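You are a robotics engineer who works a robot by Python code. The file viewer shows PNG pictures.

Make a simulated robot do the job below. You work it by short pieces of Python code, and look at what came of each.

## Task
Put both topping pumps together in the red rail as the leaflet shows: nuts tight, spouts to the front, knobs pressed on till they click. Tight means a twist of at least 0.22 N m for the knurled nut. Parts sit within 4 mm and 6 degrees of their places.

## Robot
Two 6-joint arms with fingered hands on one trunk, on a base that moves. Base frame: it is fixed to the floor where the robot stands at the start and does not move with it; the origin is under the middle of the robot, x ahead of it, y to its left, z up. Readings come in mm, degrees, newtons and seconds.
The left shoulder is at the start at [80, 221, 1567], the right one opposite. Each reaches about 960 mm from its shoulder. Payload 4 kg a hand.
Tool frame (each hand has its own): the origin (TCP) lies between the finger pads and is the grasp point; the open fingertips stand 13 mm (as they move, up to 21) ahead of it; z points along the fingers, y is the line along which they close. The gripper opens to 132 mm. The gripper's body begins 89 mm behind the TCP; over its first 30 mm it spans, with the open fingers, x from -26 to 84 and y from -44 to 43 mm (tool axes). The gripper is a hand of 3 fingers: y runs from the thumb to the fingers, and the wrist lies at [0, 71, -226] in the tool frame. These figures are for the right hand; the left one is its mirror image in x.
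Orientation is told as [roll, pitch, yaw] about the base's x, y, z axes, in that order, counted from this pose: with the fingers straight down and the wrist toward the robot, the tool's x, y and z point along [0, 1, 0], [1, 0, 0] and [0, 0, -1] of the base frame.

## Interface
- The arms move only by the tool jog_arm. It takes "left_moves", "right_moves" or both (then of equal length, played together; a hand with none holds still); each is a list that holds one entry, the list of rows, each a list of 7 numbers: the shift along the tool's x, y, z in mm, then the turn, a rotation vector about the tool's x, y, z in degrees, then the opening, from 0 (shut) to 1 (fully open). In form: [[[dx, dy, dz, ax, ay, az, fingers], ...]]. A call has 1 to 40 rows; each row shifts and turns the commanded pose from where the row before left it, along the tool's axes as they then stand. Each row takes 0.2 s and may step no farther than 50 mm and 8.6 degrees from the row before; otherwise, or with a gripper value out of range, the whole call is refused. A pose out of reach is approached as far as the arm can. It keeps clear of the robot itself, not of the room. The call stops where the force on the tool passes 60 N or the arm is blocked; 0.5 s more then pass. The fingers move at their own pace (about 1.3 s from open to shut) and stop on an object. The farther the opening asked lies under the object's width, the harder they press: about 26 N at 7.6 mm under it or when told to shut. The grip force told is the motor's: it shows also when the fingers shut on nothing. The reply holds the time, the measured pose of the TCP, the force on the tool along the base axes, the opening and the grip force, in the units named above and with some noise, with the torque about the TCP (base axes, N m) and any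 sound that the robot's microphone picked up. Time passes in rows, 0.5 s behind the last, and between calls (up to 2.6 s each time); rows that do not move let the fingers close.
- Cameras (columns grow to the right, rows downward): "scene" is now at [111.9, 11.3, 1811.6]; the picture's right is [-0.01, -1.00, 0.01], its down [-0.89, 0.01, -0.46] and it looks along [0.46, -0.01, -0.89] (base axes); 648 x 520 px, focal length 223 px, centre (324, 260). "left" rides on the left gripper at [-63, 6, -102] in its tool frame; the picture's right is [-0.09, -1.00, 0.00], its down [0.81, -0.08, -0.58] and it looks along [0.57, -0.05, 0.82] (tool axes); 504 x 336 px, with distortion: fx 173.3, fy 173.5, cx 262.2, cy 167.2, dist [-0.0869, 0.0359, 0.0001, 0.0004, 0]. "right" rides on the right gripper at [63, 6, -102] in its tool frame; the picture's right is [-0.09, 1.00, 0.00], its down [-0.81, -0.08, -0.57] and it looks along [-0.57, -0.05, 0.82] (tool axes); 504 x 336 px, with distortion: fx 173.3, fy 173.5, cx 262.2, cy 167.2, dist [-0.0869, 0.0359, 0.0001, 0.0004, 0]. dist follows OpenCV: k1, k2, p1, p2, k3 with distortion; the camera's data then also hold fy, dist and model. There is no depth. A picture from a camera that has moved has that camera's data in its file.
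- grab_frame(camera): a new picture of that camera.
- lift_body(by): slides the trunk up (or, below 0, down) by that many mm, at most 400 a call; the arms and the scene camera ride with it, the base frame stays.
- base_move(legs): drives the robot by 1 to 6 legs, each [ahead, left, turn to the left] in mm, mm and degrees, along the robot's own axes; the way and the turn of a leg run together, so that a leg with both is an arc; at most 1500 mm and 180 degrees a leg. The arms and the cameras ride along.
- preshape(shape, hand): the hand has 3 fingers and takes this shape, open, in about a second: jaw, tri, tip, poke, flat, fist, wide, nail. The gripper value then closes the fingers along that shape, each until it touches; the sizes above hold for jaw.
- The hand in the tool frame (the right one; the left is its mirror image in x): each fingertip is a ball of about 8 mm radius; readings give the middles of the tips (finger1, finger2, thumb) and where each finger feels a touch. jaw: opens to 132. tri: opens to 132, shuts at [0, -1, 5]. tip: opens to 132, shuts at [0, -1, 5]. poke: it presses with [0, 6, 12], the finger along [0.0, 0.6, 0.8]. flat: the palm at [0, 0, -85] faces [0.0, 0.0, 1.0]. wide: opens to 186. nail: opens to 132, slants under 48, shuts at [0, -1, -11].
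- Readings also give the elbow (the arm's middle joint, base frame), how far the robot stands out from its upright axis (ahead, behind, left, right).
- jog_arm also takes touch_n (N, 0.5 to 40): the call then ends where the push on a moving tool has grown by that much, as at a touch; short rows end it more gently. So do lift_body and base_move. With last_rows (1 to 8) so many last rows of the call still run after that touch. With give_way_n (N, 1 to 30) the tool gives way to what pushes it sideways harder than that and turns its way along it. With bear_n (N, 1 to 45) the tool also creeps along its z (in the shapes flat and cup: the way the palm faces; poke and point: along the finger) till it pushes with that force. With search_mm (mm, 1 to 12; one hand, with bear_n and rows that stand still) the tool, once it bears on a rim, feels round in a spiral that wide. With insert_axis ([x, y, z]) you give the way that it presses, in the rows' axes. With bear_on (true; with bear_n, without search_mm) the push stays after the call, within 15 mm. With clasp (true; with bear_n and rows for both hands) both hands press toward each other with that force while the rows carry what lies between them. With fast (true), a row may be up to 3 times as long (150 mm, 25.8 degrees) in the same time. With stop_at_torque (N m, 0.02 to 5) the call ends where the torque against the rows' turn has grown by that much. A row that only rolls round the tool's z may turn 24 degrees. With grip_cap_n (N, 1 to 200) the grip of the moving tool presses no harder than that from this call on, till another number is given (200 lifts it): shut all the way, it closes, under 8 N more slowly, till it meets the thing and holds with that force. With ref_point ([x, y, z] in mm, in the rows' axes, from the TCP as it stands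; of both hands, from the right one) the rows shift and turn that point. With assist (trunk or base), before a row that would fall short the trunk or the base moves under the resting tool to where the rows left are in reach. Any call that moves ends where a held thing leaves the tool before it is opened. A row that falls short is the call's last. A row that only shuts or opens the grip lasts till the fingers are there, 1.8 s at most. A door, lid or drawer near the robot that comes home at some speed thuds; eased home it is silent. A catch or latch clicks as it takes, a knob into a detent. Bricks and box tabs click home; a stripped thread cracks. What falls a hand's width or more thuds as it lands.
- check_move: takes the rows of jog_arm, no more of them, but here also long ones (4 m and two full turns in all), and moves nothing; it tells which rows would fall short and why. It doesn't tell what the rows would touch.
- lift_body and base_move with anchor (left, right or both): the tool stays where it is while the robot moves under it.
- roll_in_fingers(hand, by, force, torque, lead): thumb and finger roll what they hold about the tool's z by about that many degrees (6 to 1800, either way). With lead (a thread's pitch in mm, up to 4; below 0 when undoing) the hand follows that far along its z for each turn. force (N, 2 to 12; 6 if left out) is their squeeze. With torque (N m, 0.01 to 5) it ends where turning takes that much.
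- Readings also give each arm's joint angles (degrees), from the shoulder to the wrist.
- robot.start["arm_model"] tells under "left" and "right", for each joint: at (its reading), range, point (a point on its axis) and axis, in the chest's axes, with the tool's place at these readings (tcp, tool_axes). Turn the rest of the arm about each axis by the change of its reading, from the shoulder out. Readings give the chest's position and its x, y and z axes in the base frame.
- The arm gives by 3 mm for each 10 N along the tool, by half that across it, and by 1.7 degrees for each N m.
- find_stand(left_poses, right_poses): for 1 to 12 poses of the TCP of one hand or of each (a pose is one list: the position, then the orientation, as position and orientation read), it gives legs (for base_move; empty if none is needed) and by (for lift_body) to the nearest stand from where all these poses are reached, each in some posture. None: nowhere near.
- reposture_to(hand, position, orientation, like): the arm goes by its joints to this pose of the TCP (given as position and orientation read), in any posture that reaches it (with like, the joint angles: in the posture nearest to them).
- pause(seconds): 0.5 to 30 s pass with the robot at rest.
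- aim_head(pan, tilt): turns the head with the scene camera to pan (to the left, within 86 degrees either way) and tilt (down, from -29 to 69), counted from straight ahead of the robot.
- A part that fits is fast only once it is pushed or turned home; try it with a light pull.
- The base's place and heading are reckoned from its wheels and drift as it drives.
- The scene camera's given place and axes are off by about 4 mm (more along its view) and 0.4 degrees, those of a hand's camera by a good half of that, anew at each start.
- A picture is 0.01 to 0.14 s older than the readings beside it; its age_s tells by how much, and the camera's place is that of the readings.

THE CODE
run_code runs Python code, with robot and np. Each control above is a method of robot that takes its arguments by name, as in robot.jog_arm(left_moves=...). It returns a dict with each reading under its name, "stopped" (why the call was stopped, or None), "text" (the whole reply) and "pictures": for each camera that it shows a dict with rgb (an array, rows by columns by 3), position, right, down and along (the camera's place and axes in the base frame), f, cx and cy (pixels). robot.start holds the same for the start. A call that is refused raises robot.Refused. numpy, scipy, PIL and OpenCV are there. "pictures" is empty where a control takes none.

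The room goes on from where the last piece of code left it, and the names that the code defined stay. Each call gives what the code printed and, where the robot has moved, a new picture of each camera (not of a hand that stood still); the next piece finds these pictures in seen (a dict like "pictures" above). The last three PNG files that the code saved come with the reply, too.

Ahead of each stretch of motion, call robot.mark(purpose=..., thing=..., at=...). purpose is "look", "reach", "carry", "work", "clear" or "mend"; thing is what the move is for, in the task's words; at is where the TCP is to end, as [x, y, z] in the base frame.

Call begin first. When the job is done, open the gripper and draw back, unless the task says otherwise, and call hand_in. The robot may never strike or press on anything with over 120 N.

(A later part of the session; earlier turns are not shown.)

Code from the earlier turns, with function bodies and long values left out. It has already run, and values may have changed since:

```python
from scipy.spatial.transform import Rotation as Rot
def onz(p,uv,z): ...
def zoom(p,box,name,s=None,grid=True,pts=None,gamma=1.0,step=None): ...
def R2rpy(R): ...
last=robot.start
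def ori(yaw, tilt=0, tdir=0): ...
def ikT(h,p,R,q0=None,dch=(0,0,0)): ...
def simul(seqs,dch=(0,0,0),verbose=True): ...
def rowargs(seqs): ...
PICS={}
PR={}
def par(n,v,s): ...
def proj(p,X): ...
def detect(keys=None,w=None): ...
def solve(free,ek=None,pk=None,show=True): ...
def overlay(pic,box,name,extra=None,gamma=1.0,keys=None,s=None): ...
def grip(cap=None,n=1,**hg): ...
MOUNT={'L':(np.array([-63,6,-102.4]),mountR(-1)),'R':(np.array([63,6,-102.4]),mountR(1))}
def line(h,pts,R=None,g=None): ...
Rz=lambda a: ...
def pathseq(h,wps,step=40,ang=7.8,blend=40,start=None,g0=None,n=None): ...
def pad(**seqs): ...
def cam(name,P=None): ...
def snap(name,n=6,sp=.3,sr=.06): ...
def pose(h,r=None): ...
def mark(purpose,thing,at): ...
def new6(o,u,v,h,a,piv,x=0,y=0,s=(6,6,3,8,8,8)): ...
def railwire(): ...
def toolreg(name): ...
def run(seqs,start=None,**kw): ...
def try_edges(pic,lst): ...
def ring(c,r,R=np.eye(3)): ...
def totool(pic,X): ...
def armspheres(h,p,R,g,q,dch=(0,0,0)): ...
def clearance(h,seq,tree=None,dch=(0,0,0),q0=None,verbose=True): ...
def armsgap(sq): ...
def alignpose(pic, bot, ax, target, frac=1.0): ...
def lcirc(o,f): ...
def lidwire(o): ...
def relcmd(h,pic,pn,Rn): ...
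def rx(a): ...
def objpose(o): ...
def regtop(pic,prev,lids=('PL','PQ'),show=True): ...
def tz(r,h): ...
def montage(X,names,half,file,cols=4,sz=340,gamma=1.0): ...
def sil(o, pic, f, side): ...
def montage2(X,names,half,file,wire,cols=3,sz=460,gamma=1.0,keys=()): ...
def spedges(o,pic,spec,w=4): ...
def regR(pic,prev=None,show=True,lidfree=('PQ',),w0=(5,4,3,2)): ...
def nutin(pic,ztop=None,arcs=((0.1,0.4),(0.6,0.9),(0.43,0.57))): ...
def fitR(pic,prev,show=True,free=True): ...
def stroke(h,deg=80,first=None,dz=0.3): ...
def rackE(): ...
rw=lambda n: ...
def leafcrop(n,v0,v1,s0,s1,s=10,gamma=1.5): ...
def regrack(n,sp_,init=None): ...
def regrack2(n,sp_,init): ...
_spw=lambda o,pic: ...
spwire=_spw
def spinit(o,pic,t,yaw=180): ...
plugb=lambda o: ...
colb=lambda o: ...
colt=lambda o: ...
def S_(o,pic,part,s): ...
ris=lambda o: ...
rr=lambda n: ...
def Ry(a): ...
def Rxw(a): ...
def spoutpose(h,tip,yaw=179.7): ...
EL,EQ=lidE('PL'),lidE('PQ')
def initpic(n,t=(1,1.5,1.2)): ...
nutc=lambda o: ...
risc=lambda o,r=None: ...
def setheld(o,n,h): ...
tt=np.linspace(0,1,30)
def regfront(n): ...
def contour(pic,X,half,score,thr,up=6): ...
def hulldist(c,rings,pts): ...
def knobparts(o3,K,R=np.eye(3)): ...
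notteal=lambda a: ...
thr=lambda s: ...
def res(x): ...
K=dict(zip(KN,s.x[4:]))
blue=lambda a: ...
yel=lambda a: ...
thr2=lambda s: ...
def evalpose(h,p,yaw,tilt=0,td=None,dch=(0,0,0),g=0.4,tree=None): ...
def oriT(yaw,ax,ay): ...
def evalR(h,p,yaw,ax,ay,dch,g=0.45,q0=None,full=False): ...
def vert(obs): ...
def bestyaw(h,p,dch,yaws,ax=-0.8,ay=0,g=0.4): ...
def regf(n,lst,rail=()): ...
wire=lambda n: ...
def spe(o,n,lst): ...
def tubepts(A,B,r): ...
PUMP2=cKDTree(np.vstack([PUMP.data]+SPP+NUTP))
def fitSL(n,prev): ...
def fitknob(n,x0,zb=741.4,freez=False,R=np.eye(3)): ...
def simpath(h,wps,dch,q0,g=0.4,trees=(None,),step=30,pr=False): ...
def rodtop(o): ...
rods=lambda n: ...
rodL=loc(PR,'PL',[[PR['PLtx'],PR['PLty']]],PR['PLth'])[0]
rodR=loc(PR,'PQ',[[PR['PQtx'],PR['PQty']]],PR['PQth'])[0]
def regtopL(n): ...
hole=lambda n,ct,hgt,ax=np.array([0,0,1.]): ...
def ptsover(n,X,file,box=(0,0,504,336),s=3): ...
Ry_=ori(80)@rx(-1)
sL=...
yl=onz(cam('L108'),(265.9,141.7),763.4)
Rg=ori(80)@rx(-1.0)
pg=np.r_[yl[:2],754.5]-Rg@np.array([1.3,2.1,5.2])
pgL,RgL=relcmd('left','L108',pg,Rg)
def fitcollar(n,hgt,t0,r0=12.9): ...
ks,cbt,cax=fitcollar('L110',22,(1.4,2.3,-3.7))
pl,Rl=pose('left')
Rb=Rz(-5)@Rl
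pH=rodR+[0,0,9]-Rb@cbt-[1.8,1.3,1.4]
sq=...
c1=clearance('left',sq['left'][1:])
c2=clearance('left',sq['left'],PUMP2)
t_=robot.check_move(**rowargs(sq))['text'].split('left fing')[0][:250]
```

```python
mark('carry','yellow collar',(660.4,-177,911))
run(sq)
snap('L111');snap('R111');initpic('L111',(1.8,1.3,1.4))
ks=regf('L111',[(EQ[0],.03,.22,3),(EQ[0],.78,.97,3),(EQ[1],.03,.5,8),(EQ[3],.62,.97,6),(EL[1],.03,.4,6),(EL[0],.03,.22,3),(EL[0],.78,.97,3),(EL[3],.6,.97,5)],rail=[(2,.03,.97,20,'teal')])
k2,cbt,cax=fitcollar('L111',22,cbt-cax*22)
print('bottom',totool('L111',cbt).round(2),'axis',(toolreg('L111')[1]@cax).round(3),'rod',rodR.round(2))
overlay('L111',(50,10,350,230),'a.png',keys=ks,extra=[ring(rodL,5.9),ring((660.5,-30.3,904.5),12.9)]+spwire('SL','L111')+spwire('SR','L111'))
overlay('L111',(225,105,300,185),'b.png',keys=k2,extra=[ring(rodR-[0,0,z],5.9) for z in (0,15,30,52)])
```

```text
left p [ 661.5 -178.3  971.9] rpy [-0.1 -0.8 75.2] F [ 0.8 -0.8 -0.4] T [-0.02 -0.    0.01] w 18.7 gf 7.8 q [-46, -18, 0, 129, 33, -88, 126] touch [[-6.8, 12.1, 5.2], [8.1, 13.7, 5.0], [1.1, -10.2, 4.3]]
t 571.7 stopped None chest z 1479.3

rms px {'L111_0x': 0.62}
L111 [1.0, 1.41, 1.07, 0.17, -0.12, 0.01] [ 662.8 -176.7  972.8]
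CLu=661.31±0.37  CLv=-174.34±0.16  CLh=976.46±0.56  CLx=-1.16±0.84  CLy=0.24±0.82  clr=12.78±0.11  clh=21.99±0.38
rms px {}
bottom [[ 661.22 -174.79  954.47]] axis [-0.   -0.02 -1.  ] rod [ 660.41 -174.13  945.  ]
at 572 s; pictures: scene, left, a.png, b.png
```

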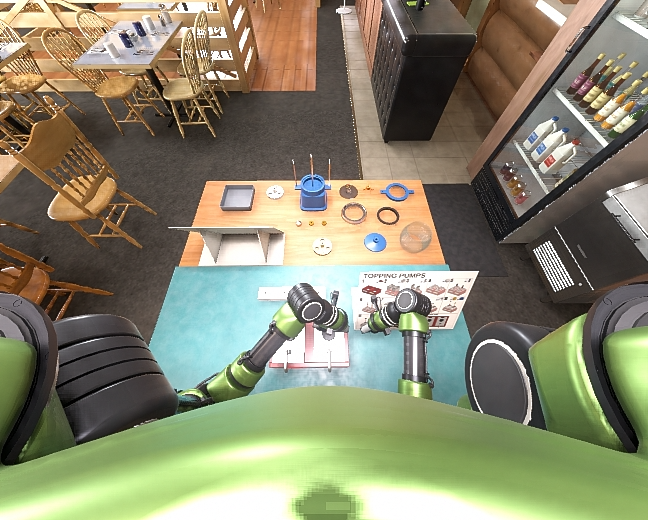

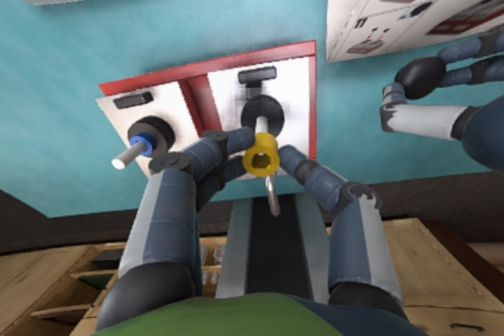

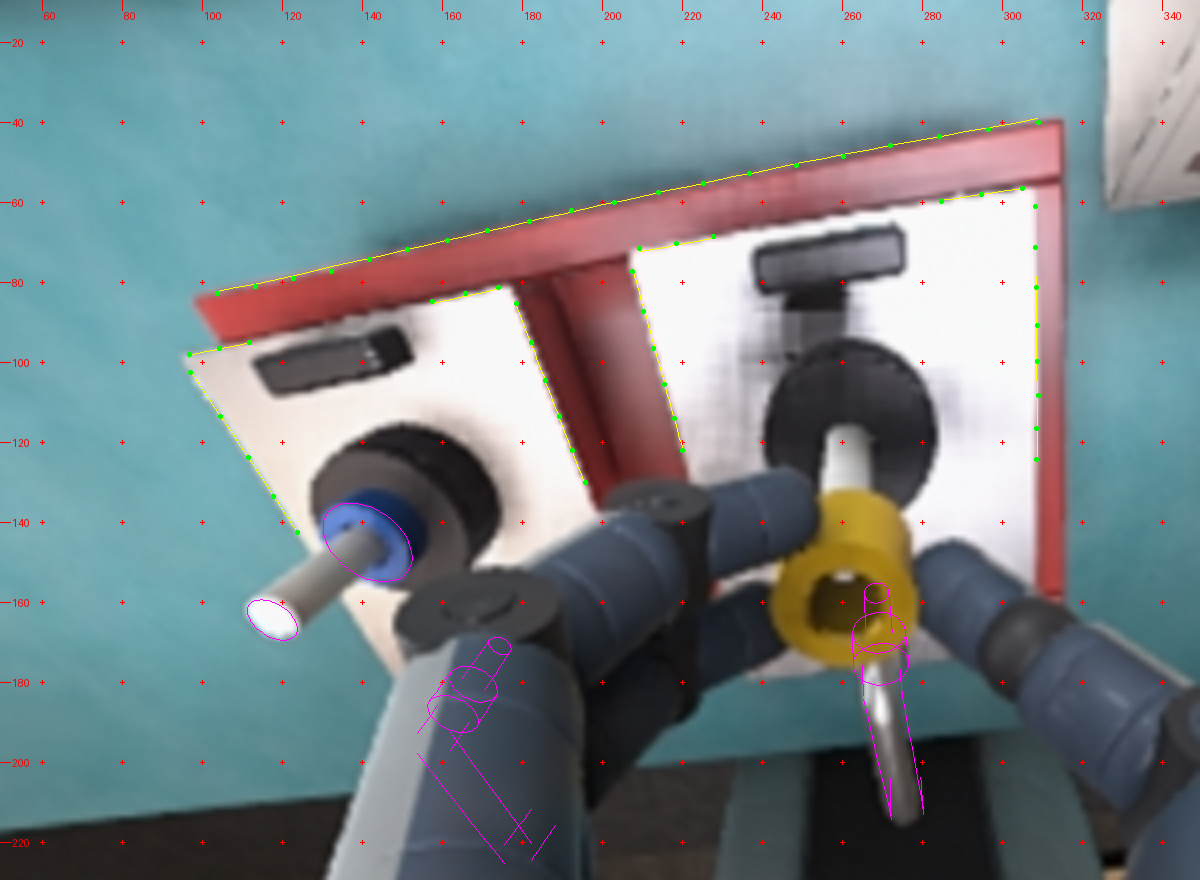

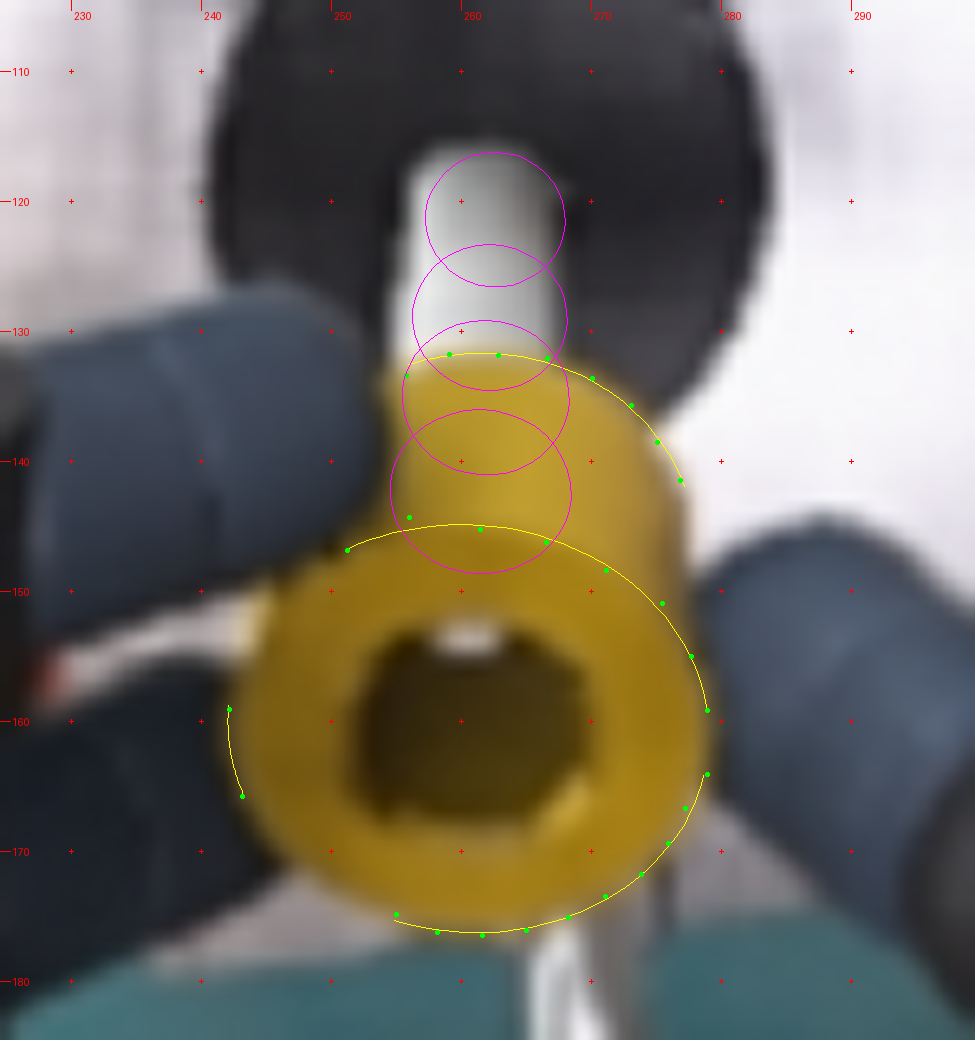

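```python
pA,RA=relcmd('left','L111',*alignpose('L111',cbt,cax,(660.5,-173.3,949.5)));print(pA.round(1),R2rpy(RA).round(1))
r=run(line('left',[(pA,3),(pA-[0,0,12],2),(pA-[0,0,50],5),(pA-[0,0,61],2.5)],RA),touch_n=2.5)
snap('L112');snap('R112');zoom(PICS['L112'],(190,60,340,230),'a.png');zoom(PICS['R112'],(0,40,200,300),'b.png',gamma=.8)
```

```text
[ 660.6 -177.2  966.9] [-0.1 -2.  75.2]
left p [ 662.1 -178.5  912.3] rpy [-0.1 -2.2 75.2] F [-0.  -0.4  0.8] T [ 0.   -0.02 -0.02] w 18.7 gf 8.5 q [-46, -19, 0, 120, 32, -80, 122] touch [[-7.4, 12.1, 5.5], [7.8, 13.7, 3.8], [0.9, -9.9, 4.4]]
t 576.3 stopped stopped in row 21 (left hand): the force on the tool changed by as much as was asked; the commanded pose now lies on the row's line, as far along as the tool got chest z 1479.3
at 576 s; pictures: scene, left, a.png, b.png
```

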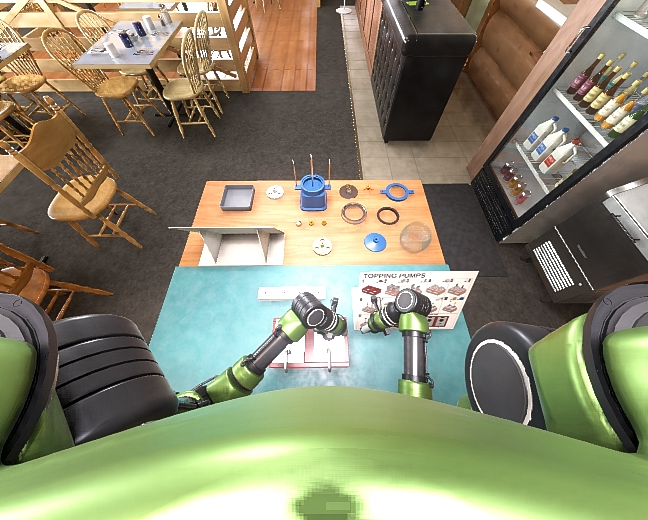

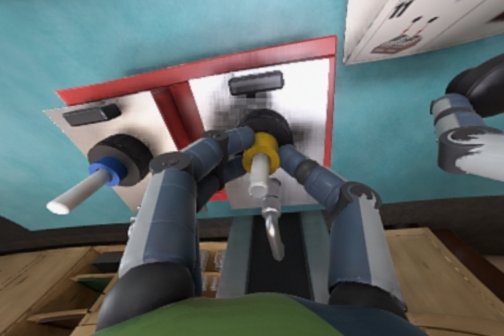

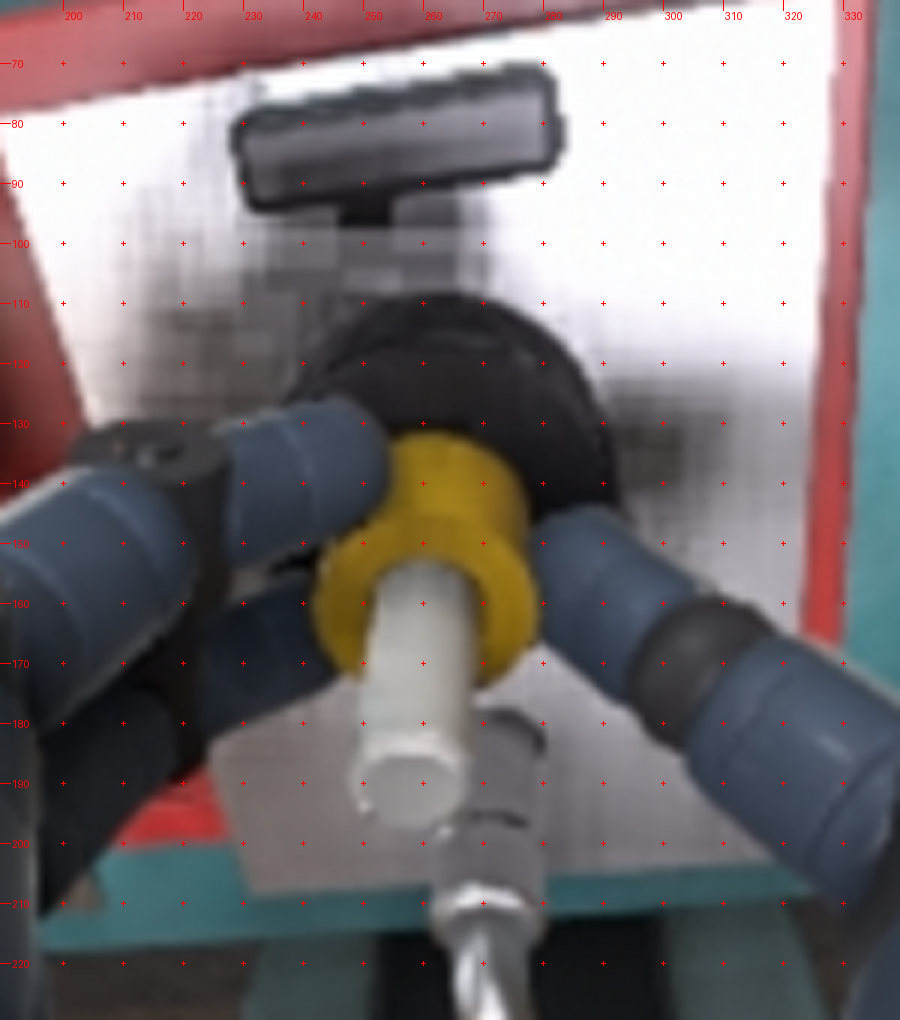

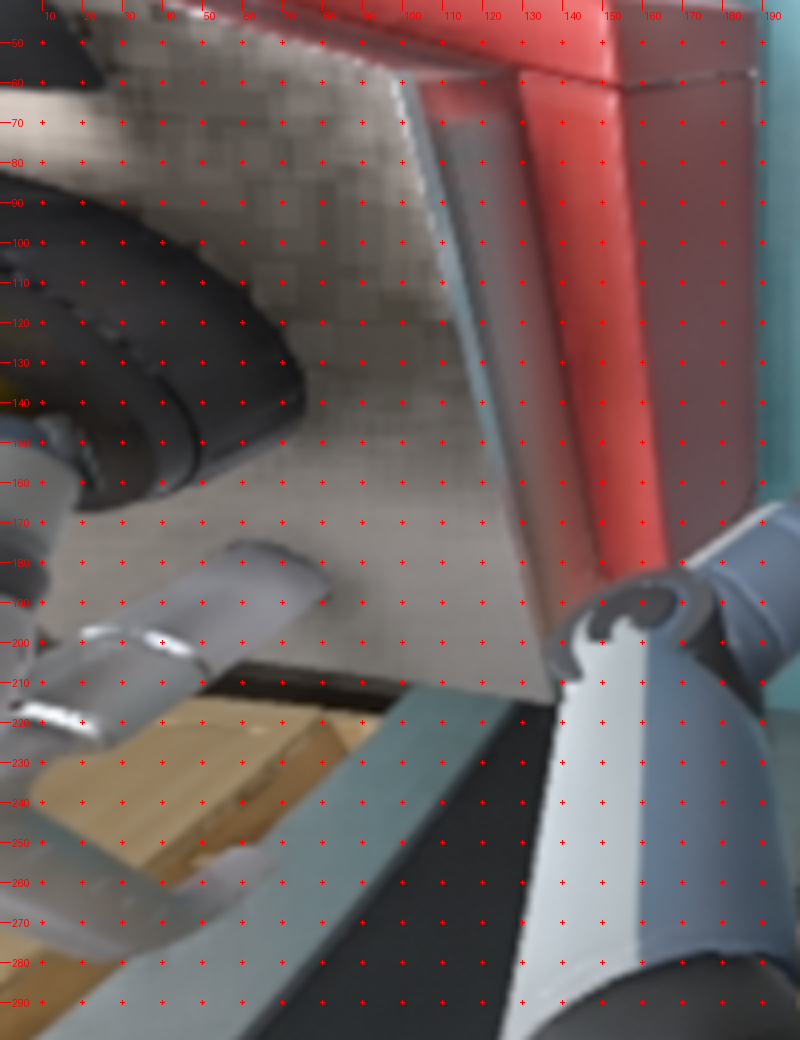

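```python
def camat(h,p,R):
    M=MOUNT[h[0].upper()];c=dict(PICS['L100' if h=='left' else 'R101']);c['position']=p+R@M[0];c['right'],c['down'],c['along']=(R@M[1].T).T if False else (M[1]@R.T if True else None);return c
# check the convention against a real picture
pt,Rt_=toolreg('L111');cc=camat('left',pt,Rt_);print(proj(cc,rodL),proj(cam('L111'),rodL))
Rk=ori(-70);pk=np.array([660,-28,975.]);qR,_=ikT('right',pk,Rk,[-60,-10,0,120,30,-90,120]);SR_=armspheres('right',pk,Rk,.3,qR)
res_=[]
for u in (640,680,720,760):
  for v in (90,130,170):
    for z in (880,920):
      for y in (100,115,130,145):
        p=np.array([u,v,z],float);R=ori(y);cc=camat('left',p,R);U=proj(cc,[(661,-30,975),(661,-30,915),(661,-174,965),(661,-174,915)])
        d=np.array([(661,-30,975),(661,-174,965)])-cc['position'];ang=np.degrees(np.arccos(d@cc['along']/np.linalg.norm(d,axis=1)))
        vis=[(5<a<495 and 5<b<325 and not (290<a<415 and b>140+max(0,(a-330))*0.6) and not (100<a<240 and b>120) and b<285) for a,b in U]
        if ang.max()>62 or not all(vis[:2]): continue
        m,el,dd,q=evalR('left',p,y,0,0,(0,0,0),g=.3)
        SL_=armspheres('left',p,R,.3,q);gap=(np.linalg.norm(SL_[:,None,:3]-SR_[None,:,:3],axis=2)-SL_[:,None,3]-SR_[None,:,3]).min()
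        if m>6: res_.append((sum(vis),(u,v,z),y,int(m),int(gap),U.round().astype(int).tolist(),q.round().astype(int).tolist()))
for x in sorted(res_,key=lambda x:(-x[0],x[1][2]))[:14]: print(x)
```

```text
[[ 69018.89 -47118.04]] [[117.67 164.6 ]]
(np.int64(4), (640, 90, 880), 100, 8, 6, [[35, 53], [169, 93], [47, 100], [113, 112]], [36, -33, 0, 122, 37, -107, 70])
(np.int64(4), (640, 90, 920), 115, 12, 8, [[139, 37], [211, 71], [101, 49], [149, 68]], [38, -36, 0, 131, 40, -103, 84])
at 576 s; pictures: none, as the robot has not moved
```

```python
def camat(h,p,R):
    M=MOUNT[h[0].upper()];c=dict(PICS['L100' if h=='left' else 'R101']);c['position']=p+R@M[0];c['right'],c['down'],c['along']=(R@M[1]).T;return c
pt,Rt_=toolreg('L111');cc=camat('left',pt,Rt_);print(proj(cc,rodL),proj(cam('L111'),rodL))
res_=[]
for u in (620,660,700,740):
  for v in (110,140,170):
    for z in (880,920):
      for y in (100,115,130,145):
        p=np.array([u,v,z],float);R=ori(y);cc=camat('left',p,R);U=proj(cc,[(661,-30,975),(661,-30,915),(661,-174,965),(661,-174,915)])
        d=np.array([(661,-30,975),(661,-174,965)])-cc['position'];ang=np.degrees(np.arccos(d@cc['along']/np.linalg.norm(d,axis=1)))
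        vis=[int(5<a<495 and 5<b<325 and not (290<a<415 and b>140+max(0,(a-330))*0.6) and not (100<a<240 and b>120) and b<285) for a,b in U]
        if ang.max()>64 or not all(vis[:2]): continue
        m,el,dd,q=evalR('left',p,y,0,0,(0,0,0),g=.3)
        SL_=armspheres('left',p,R,.3,q);gap=(np.linalg.norm(SL_[:,None,:3]-SR_[None,:,:3],axis=2)-SL_[:,None,3]-SR_[None,:,3]).min()
        if m>4: res_.append((sum(vis),(u,v,z),y,int(m),int(gap),U.round().astype(int).tolist(),q.round().astype(int).tolist()))
for x in sorted(res_,key=lambda x:(-x[0],x[1][2]))[:20]: print(x)
```

```text
[[114.45 164.94]] [[117.67 164.6 ]]
at 576 s; pictures: none, as the robot has not moved
```

```python
for p,y in (((640,100,950),100),((640,110,950),115),((660,110,950),115),((680,110,950),115),((680,110,930),125),((700,120,940),130),((620,110,950),110),((660,130,960),120),((720,100,950),120),((720,100,950),105)):
    p=np.array(p,float);R=ori(y);cc=camat('left',p,R);U=proj(cc,[(661,-30,975),(661,-30,915),(661,-174,965),(661,-174,915)])
    m,el,dd,q=evalR('left',p,y,0,0,(0,0,0),g=.3)
    SL_=armspheres('left',p,R,.3,q);gap=(np.linalg.norm(SL_[:,None,:3]-SR_[None,:,:3],axis=2)-SL_[:,None,3]-SR_[None,:,3]).min()
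    print(p,y,int(m),int(gap),U.round().astype(int).tolist(),q.round().astype(int).tolist())
```

```text
[640. 100. 950.] 100 -2 3 [[462, 197], [400, 151], [673, 236], [521, 183]] [38, -31, 0, 134, 40, -118, 76]
[640. 110. 950.] 115 4 21 [[428, 231], [385, 182], [507, 268], [453, 224]] [43, -33, 0, 135, 41, -111, 84]
[660. 110. 950.] 115 5 33 [[405, 244], [370, 194], [481, 273], [437, 232]] [39, -31, 0, 133, 41, -109, 88]
[680. 110. 950.] 115 7 48 [[385, 254], [356, 205], [459, 278], [423, 239]] [35, -28, 0, 132, 42, -108, 92]
[680. 110. 930.] 125 16 48 [[370, 288], [345, 229], [427, 309], [398, 266]] [36, -30, 0, 130, 41, -98, 96]
[700. 120. 940.] 130 17 66 [[338, 288], [323, 236], [387, 308], [369, 271]] [35, -27, 0, 130, 40, -96, 102]
[620. 110. 950.] 110 0 13 [[474, 206], [409, 159], [596, 254], [495, 204]] [47, -35, 0, 135, 39, -116, 76]
[660. 130. 960.] 120 4 50 [[397, 246], [367, 201], [453, 274], [421, 238]] [44, -29, 0, 134, 42, -111, 90]
[720. 100. 950.] 120 14 46 [[332, 273], [318, 225], [399, 292], [379, 255]] [27, -24, 0, 129, 41, -100, 102]
[720. 100. 950.] 105 4 43 [[369, 262], [345, 213], [465, 275], [427, 235]] [27, -21, 0, 127, 42, -110, 92]
at 576 s; pictures: none, as the robot has not moved
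```

```python
initpic('R101',(0,0,0));snap('R113');initpic('R113',(0,0,0))
def knobin(n,t0=(-0.9,2.6,24.3),arcs=((.25,.75),(-.17,.2))):
    w_=totool(n,t0)[0];Rw=toolreg(n)[1]@rx(0.9);e=Rot.from_matrix(Rw@np.diag([1,-1,-1])).as_euler('xyz',degrees=True)
    new6('KB',*w_,e[2],0,e[0],e[1],s=(2,2,0.5,.01,1,1));par('kbr',19.6,.3)
    top=lcirc('KB',lambda P:(0,0,K['h2'],P['kbr']));bot=lcirc('KB',lambda P:(0,0,K['hs'],P['kbr']))
    ks=try_edges(n,[(top,.37,.63,12,'grad',2),(bot,-.08,.17,8,'grad',2),(top,.2,.23,2,'grad',2)])
    for w in (2.5,1.5): detect(ks,w=w);solve(['KBu','KBv','KBh','KBx','KBy','kbr'],ks,[],show=(w==1.5))
    po,Ro=objpose('KB');pt,Rt_=toolreg(n)
    return ks,Rt_.T@(po-pt),-Rt_.T@Ro[:,2]
ks,kb0,kax0=knobin('R101');print(kb0.round(2),kax0.round(3));overlay('R101',(225,110,305,190),'a.png',keys=ks,gamma=.7)
ks,kb,kax=knobin('R113');print(kb.round(2),kax.round(3));overlay('R113',(225,110,305,190),'b.png',keys=ks,gamma=.7)
pl,Rl=pose('left');pr,Rr=pose('right')
Rk=ori(-72)@rx(-0.9);pH=rodL+[0,0,10]-Rk@kb-[1.5,1.5,1.3];print(pH.round(1))
sL=[(pl,Rl,0.3)]+pathseq('left',[(pl+[0,0,66],None,0.3),((700,-90,980),ori(85),0.3),((720,30,970),ori(100),0.3),((720,125,945),ori(115),0.3)],step=32,blend=22,g0=0.3)
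sR=[(pr,Rr,0.0)]*3+pathseq('right',[((715,-265,925),ori(-82),0),((728,-170,965),ori(-78),0),((695,-60,988),Rk,0),(pH+[0,0,8],Rk,0),(pH,Rk,0)],step=26,blend=25)
sq=pad(left=sL,right=sR);simul(sq);print(armsgap(sq));c1=clearance('right',sq['right']);c2=clearance('right',sq['right'],PUMP2);clearance('left',sq['left'][4:],PUMP2)
print([round(float(PUMP2.query(ring(p+R@kb,12.3))[0].min())) for p,R,g in sq['right']])
t_=robot.check_move(**rowargs(sq))['text'].split('left fing')[0][:250];print(t_)
```

```text
KBu=462.33±0.38  KBv=-154.61±0.31  KBh=741.67±0.47  KBx=0.08±0.89  KBy=0.29±0.93  kbr=19.77±0.14
rms px {'R101_2x': 0.56}
[-0.99  1.68 24.18] [-0.01 -0.02  1.  ]
KBu=675.47±0.39  KBv=-345.71±0.30  KBh=859.84±0.47  KBx=0.03±0.89  KBy=0.52±0.92  kbr=19.74±0.14
rms px {'R113_2x': 0.51}
[-0.75  1.52 24.21] [-0.01 -0.02  1.  ]
[659.  -30.2 977.9]
left rows 19 min margin 8.0 at 13 [33, -21, 0, 126, 42, -107, 95] max err 0.0 end [33, -21, 0, 126, 42, -107, 95]
right rows 19 min margin 6.0 at 0 [7, -27, 0, 121, 37, -109, 73] max err 0.0 end [-56, -3, 0, 117, 30, -88, 134]
41.9
right leaflet clearance (56.1, [774.0, -267.0, 1028.0], np.float64(22.0)) at row 6 margin 6.0
right leaflet clearance (18.0, [657.0, -23.0, 973.0], np.float64(9.0)) at row 18 margin 6.0
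left leaflet clearance (26.8, [681.0, -154.0, 974.0], np.float64(9.0)) at row 0 margin 8.0
[89, 89, 89, 80, 68, 55, 42, 40, 38, 41, 47, 46, 50, 62, 53, 33, 17, 16, 9]
left hand would fall short: row 11, 12, 13, 14 (row 11: the arm would meet the robot's body; short by 5.0 mm and 1.0 degrees; another posture of the arm reaches the last pose; with assist the robot looks for a place from which the rows are in reach)
at 576 s; pictures: scene, a.png, b.png
```

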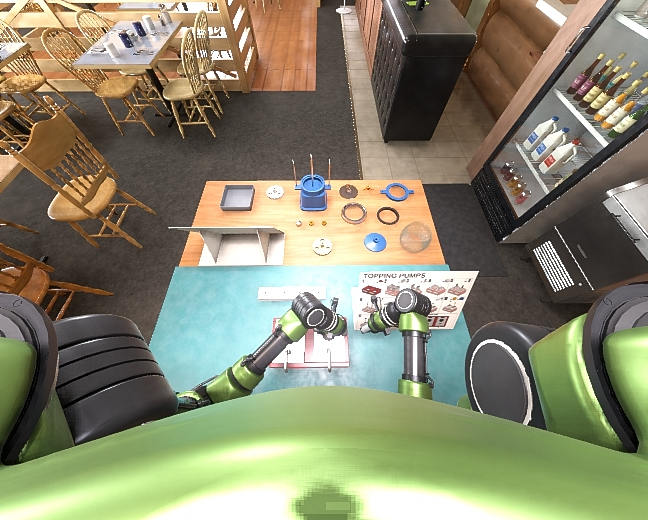

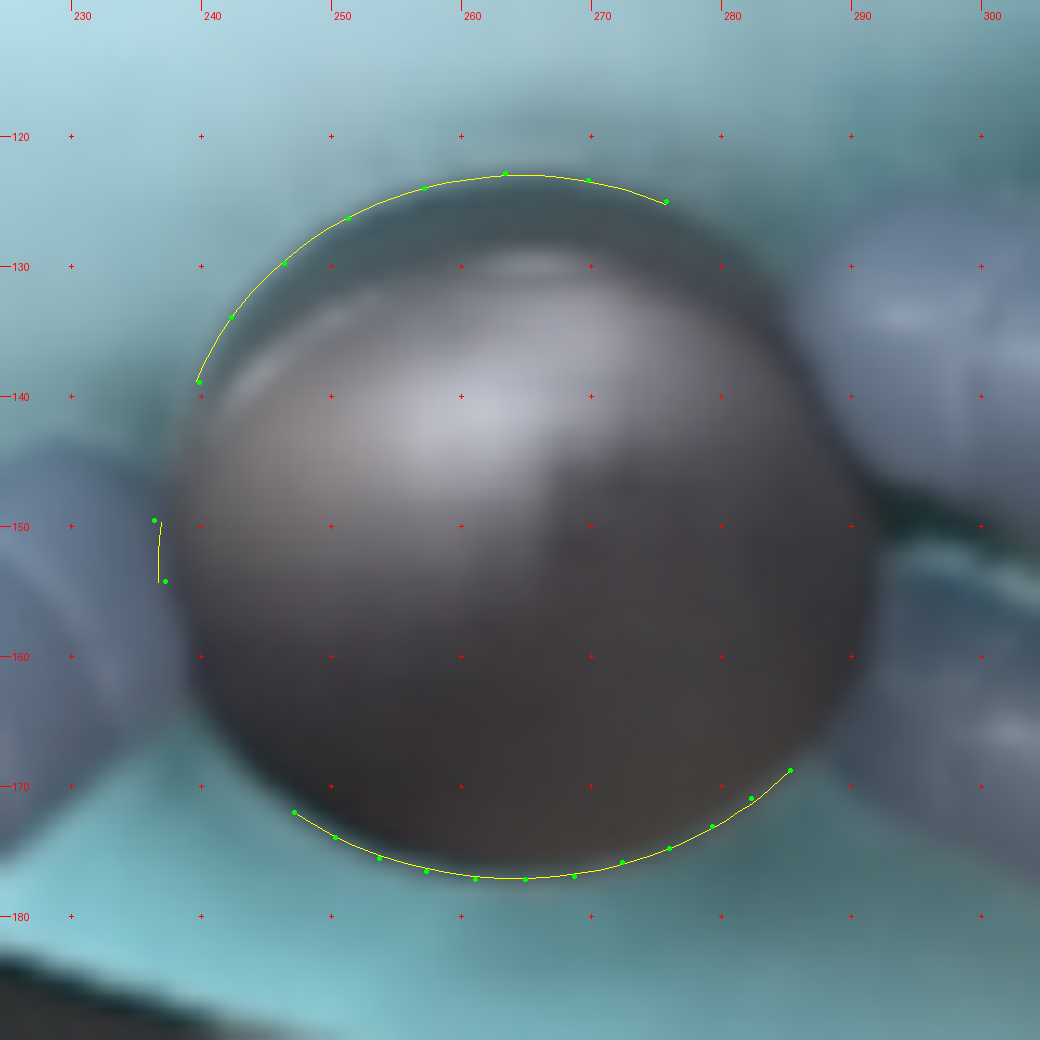

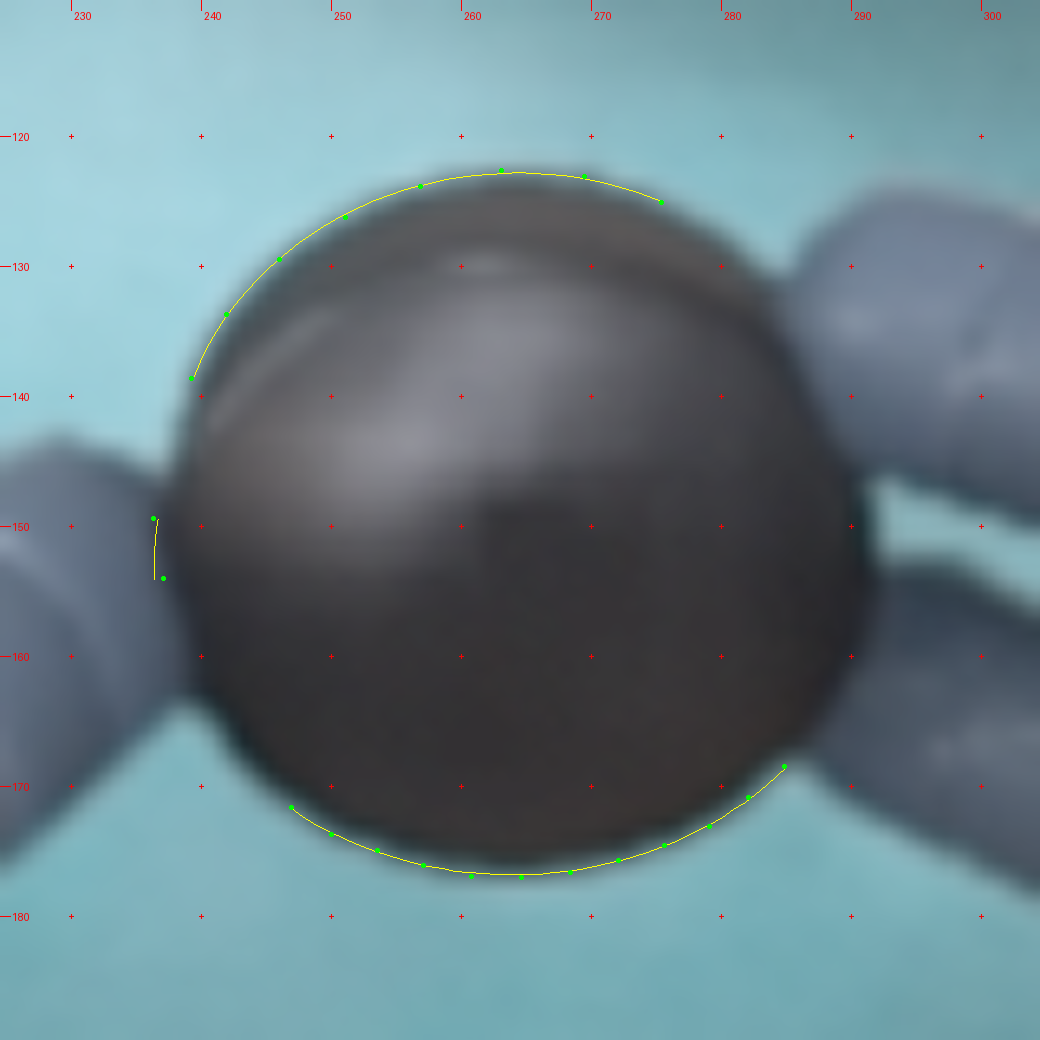

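```python
kb=np.array([-0.85,1.8,24.2])
sL=[(pl,Rl,0.3)]+pathseq('left',[(pl+[0,0,66],None,0.3),((720,-90,978),ori(82),0.3),((800,20,955),ori(92),0.3),((830,120,920),ori(100),0.3)],step=32,blend=22,g0=0.3)
sq=pad(left=sL,right=sR);simul(sq);g_=armsgap(sq);print(g_);c3=clearance('left',sq['left'][4:],PUMP2)
t_=robot.check_move(**rowargs(sq))['text'].split('left fing')[0][:250];print(t_)
if 'every row' in t_ and g_>25 and c3[0]>12:
    mark('carry','first knob',pH-[0,0,22])
    run(sq)
    snap('R114');snap('L114');initpic('R114',(1.5,1.5,1.3))
    overlay('R114',(120,0,504,250),'a.png',keys=[],extra=railwire()[:1]+lidwire('PL')+lidwire('PQ')+[ring(rodL,5.9),ring(rodR,5.9)])
```

```text
left rows 19 min margin 7.0 at 13 [17, -6, 0, 111, 42, -108, 93] max err 0.0 end [21, -4, 0, 107, 42, -108, 90]
right rows 19 min margin 6.0 at 0 [7, -27, 0, 121, 37, -109, 73] max err 0.0 end [-56, -3, 0, 117, 30, -88, 134]
41.9
left leaflet clearance (24.4, [684.0, -164.0, 973.0], np.float64(9.0)) at row 0 margin 7.0
every row is in reach

left p [828.3 120.5 919.5] rpy [ 0.2  0.3 99.7] F [-0.5  1.1  1.2] T [ 0.02  0.03 -0.01] w 39.5 gf 0.0 q [21, -6, 0, 110, 42, -108, 90] touch None
right p [661.7 -29.  981.2] rpy [ -0.   -0.7 -72.1] F [-0.4 -0.2 -0.2] T [0.01 0.02 0.  ] w 32.6 gf 12.4 q [-57, -5, 0, 119, 29, -87, 135] touch [[10.0, 18.9, 4.4], [-7.7, 19.1, 6.8], [-0.1, -17.0, 4.2]]
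t 582.3 stopped None chest z 1479.5
at 582 s; pictures: scene, right, left, a.png
```

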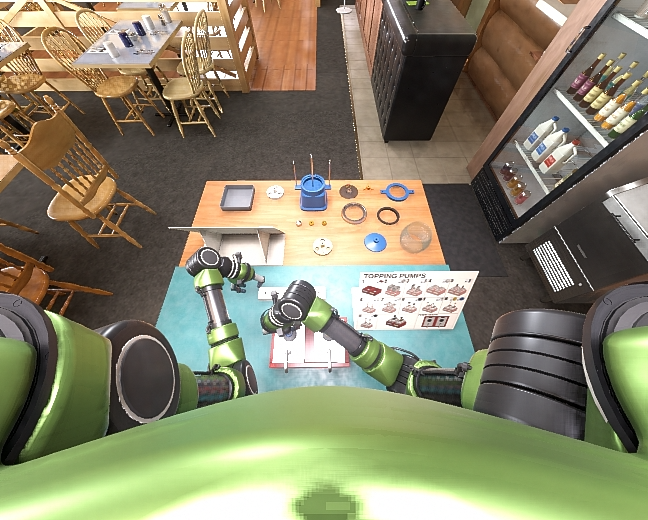

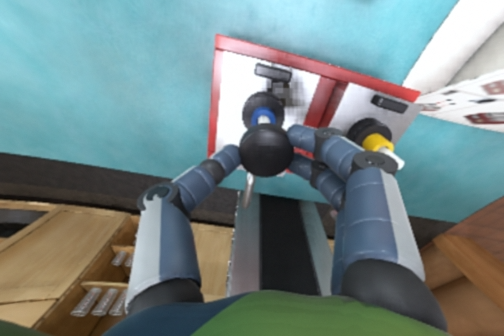

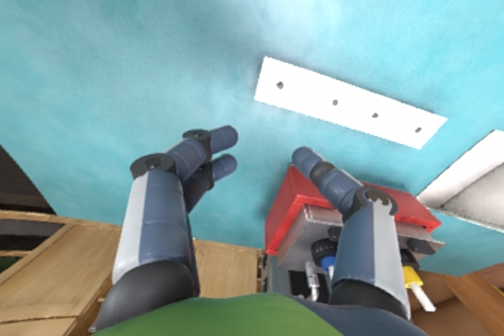

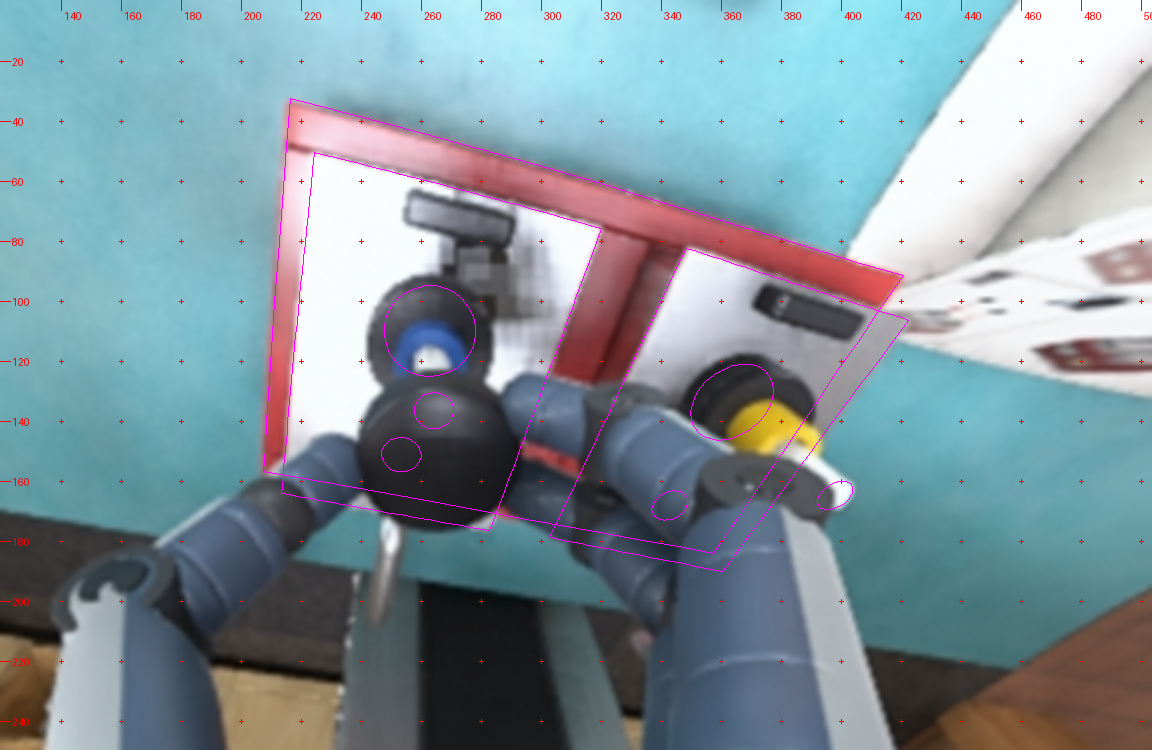

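```python
ks=regf('R114',[(EL[0],.03,.22,3),(EL[0],.78,.97,3),(EL[1],.03,.35,6),(EL[3],.3,.97,10),(EQ[3],.7,.97,5),(EQ[0],.03,.22,3),(EQ[0],.78,.97,3),(EQ[1],.03,.4,5)],rail=[(2,.03,.97,20,'teal'),(3,.3,.97,8,'teal')])
k2,kb2,kax=knobin('R114');print(kb2.round(2),kax.round(3),'bottom',totool('R114',kb).round(2),(toolreg('R114')[1]@kax).round(3))
overlay('R114',(225,85,305,185),'a.png',keys=k2,extra=[ring(rodL-[0,0,z],5.9) for z in (0,40)]+[nutc('PL')(PR,tt)])
regtop('L112','L111');regf('L112',[(EQ[0],.03,.22,3),(EQ[0],.78,.97,3),(EQ[1],.03,.3,6),(EQ[3],.7,.97,6),(EL[1],.03,.35,6),(EL[0],.03,.22,3),(EL[0],.78,.97,3),(EL[3],.6,.97,5)],rail=[(2,.03,.97,20,'teal')])
montage2(rodL,['L111','L112','L106'],16,'b.png',lambda n:[ring(rodL,5.9)],cols=3,sz=450,gamma=1.5)
```

```text
rms px {'R114_3x': 0.54, 'R114_5x': 0.61}
R114 [0.88, 1.08, -0.89, 0.13, 0.04, 0.1] [662.8 -27.9 980.1]
KBu=662.89±0.39  KBv=-30.70±0.30  KBh=955.92±0.47  KBx=0.13±0.89  KBy=0.36±0.93  kbr=19.67±0.14
rms px {'R114_12x': 0.52}
[-0.81  2.31 24.25] [-0.01 -0.02  1.  ] bottom [[662.69 -30.22 955.97]] [-0.01  0.   -1.  ]

rms px {'L112_0x': 0.77, 'L112_5x': 0.65, 'L112_6x': 0.75, 'L112_8x': 0.58}
L112 [0.23, 2.98, 0.41, 0.24, -0.06, -0.09] [ 662.8 -175.5  912.5]
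at 582 s; pictures: a.png, b.png
```

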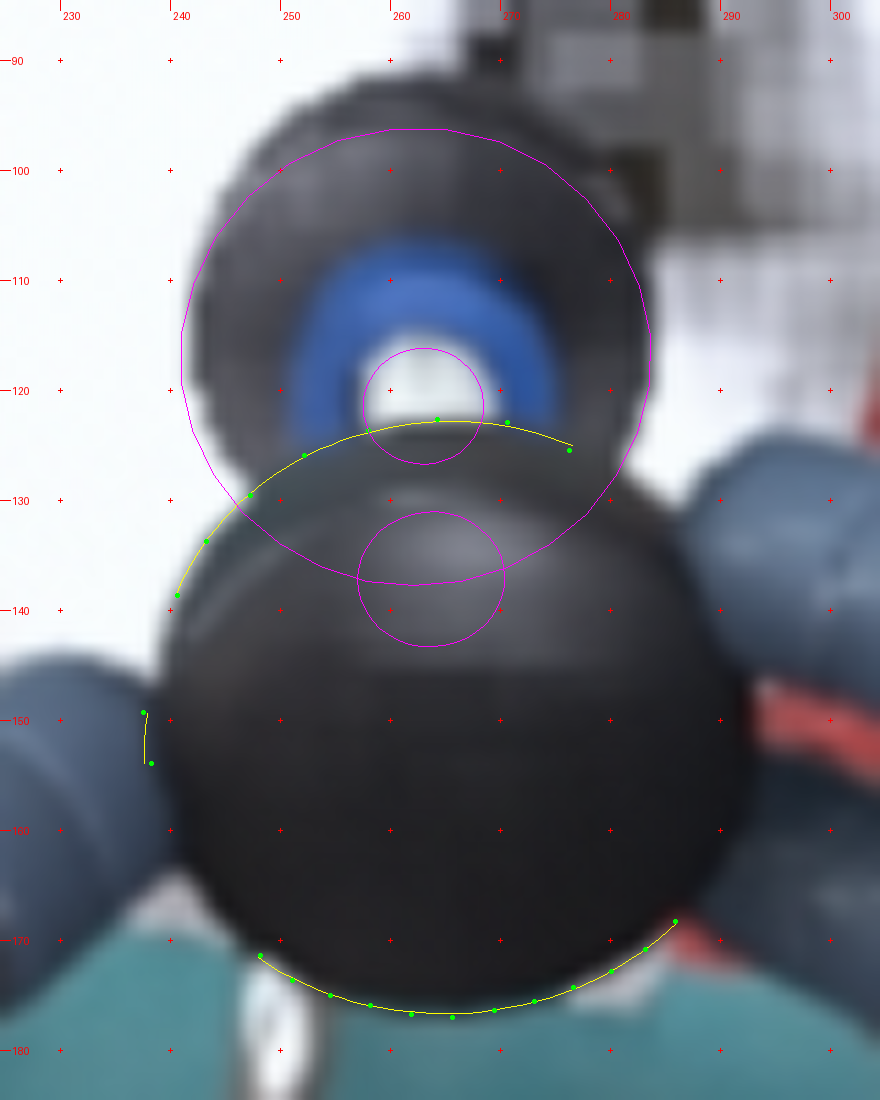

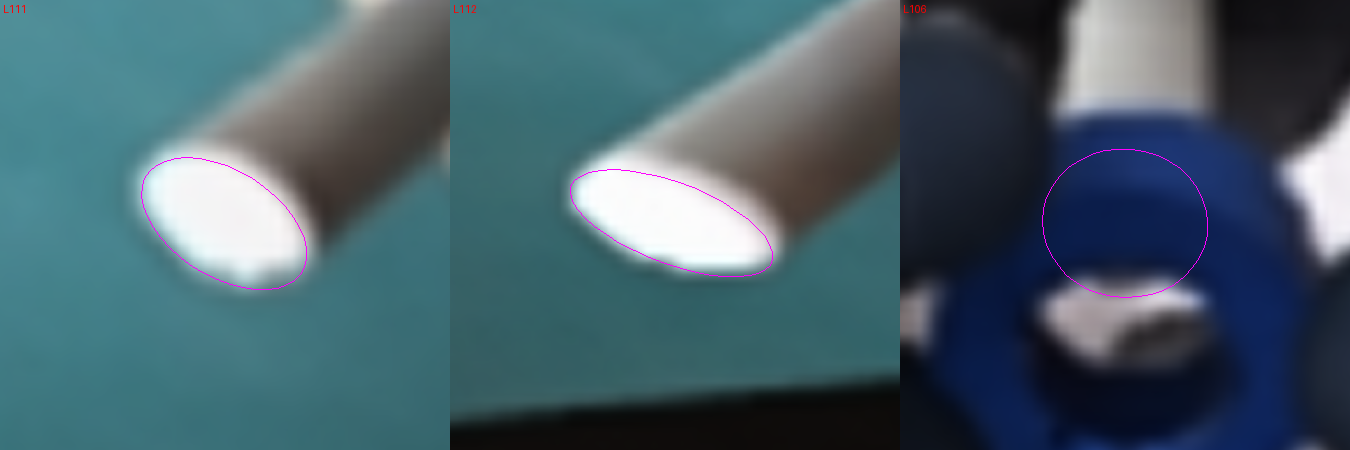

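```python
kb=np.array([-0.8,2.5,24.2]);kax=toolreg('R101')[1].T@[0,0,-1.]
pA,RA=relcmd('right','R114',*alignpose('R114',kb,kax,(660.7,-30.9,949)));print(pA.round(1),R2rpy(RA).round(1))
r=run(line('right',[(pA,4),(pA-[0,0,20],1.5)],RA),touch_n=2.5)
snap('R115');regtop('R115','R114')
ks=regf('R115',[(EL[0],.03,.22,3),(EL[0],.78,.97,3),(EL[1],.03,.3,6),(EL[3],.35,.97,10),(EQ[3],.7,.97,5),(EQ[0],.03,.22,3),(EQ[0],.78,.97,3),(EQ[1],.03,.4,5)],rail=[(2,.03,.97,20,'teal'),(3,.3,.97,8,'teal')])
k2,kb2,kax2=knobin('R115');print(kb2.round(2),kax2.round(3),'bottom',totool('R115',kb2).round(2))
overlay('R115',(200,60,330,200),'a.png',keys=k2,extra=[ring(rodL-[0,0,z],5.9) for z in (0,40)])
print(last['text'])
```

```text
[659.3 -28.9 974.2] [  0.1  -0.9 -72.1]
right p [660.  -29.4 958. ] rpy [ -0.   -0.9 -72.1] F [0.6 0.5 1.5] T [-0.03  0.01 -0.01] w 31.7 gf 11.9 q [-57, -6, 0, 116, 29, -84, 133] touch [[9.9, 19.2, 5.0], [-8.2, 19.1, 6.2], [0.0, -18.0, 4.1]]
t 586.0 stopped stopped in row 16 (right hand): the force on the tool changed by as much as was asked; the commanded pose now lies on the row's line, as far along as the tool got chest z 1479.4
  > heard: snap

rms px {'R115_1x': 0.56, 'R115_5x': 0.75, 'R115_6x': 0.95}
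R115 [0.42, 0.48, -0.16, 0.11, -0.03, 0.14] [660.7 -28.8 957.7]
KBu=660.83±0.39  KBv=-31.32±0.30  KBh=933.51±0.47  KBx=0.05±0.89  KBy=0.19±0.92  kbr=19.75±0.14
rms px {}
[-0.64  2.05 24.21] [-0.01 -0.02  1.  ] bottom [[660.83 -31.32 933.51]]
t: 586.0
left_position: [761.8, 350.5, 918.6]
left_orientation: [0.0, 0.3, 116.3]
left_force: [0.3, -0.5, 0.1]
left_torque: [-0.05, -0.01, -0.01]
left_grip_width: 39.5
left_gripper_force: 0.1
left_shape: tip
left_fingertips: [[-11.4, 27.8, 5.3], [11.4, 28.1, 6.1], [-0.5, -28.9, 3.9]]
left_joint angles: [21.1, -6.0, 0.0, 109.4, 41.7, -107.6, 90.2]
left_elbow: [459.2, 202.8, 1102.3]
right_position: [641.1, 158.8, 957.3]
right_orientation: [0.1, -0.9, -55.7]
right_force: [0.4, 0.6, 1.5]
right_torque: [-0.03, 0.0, -0.01]
right_grip_width: 31.7
right_gripper_force: 11.9
right_shape: jaw
right_fingertips: [[11.5, 23.3, 5.3], [-11.8, 22.8, 5.2], [0.9, -23.6, 3.7]]
right_touch: [[9.9, 19.2, 5.0], [-8.2, 19.1, 6.2], [0.0, -18.0, 4.1]]
right_joint angles: [-57.4, -6.2, 0.0, 116.4, 29.1, -83.5, 133.4]
right_elbow: [586.5, -221.6, 1100.9]
right joints allow a turn about the tool's z of: [30.0, -50.0]
trunk travel left (down, up): [-732.0, 108.0]
robot x, y, heading: [446.7, -31.6, 16.7]
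stands out: [499.0, 290.0, 405.0, 319.0]
chest position: [447.7, -27.9, 1479.4]
chest axes: [[0.9584, 0.2853, -0.0013], [-0.2853, 0.9584, -0.0007], [0.0011, 0.0011, 1.0]]
head pan, tilt: [-0.8, 62.2]
heard: snap
stopped in row 16 (right hand): the force on the tool changed by as much as was asked; the commanded pose now lies on the row's line, as far along as the tool got
at 586 s; pictures: scene, right, a.png
```

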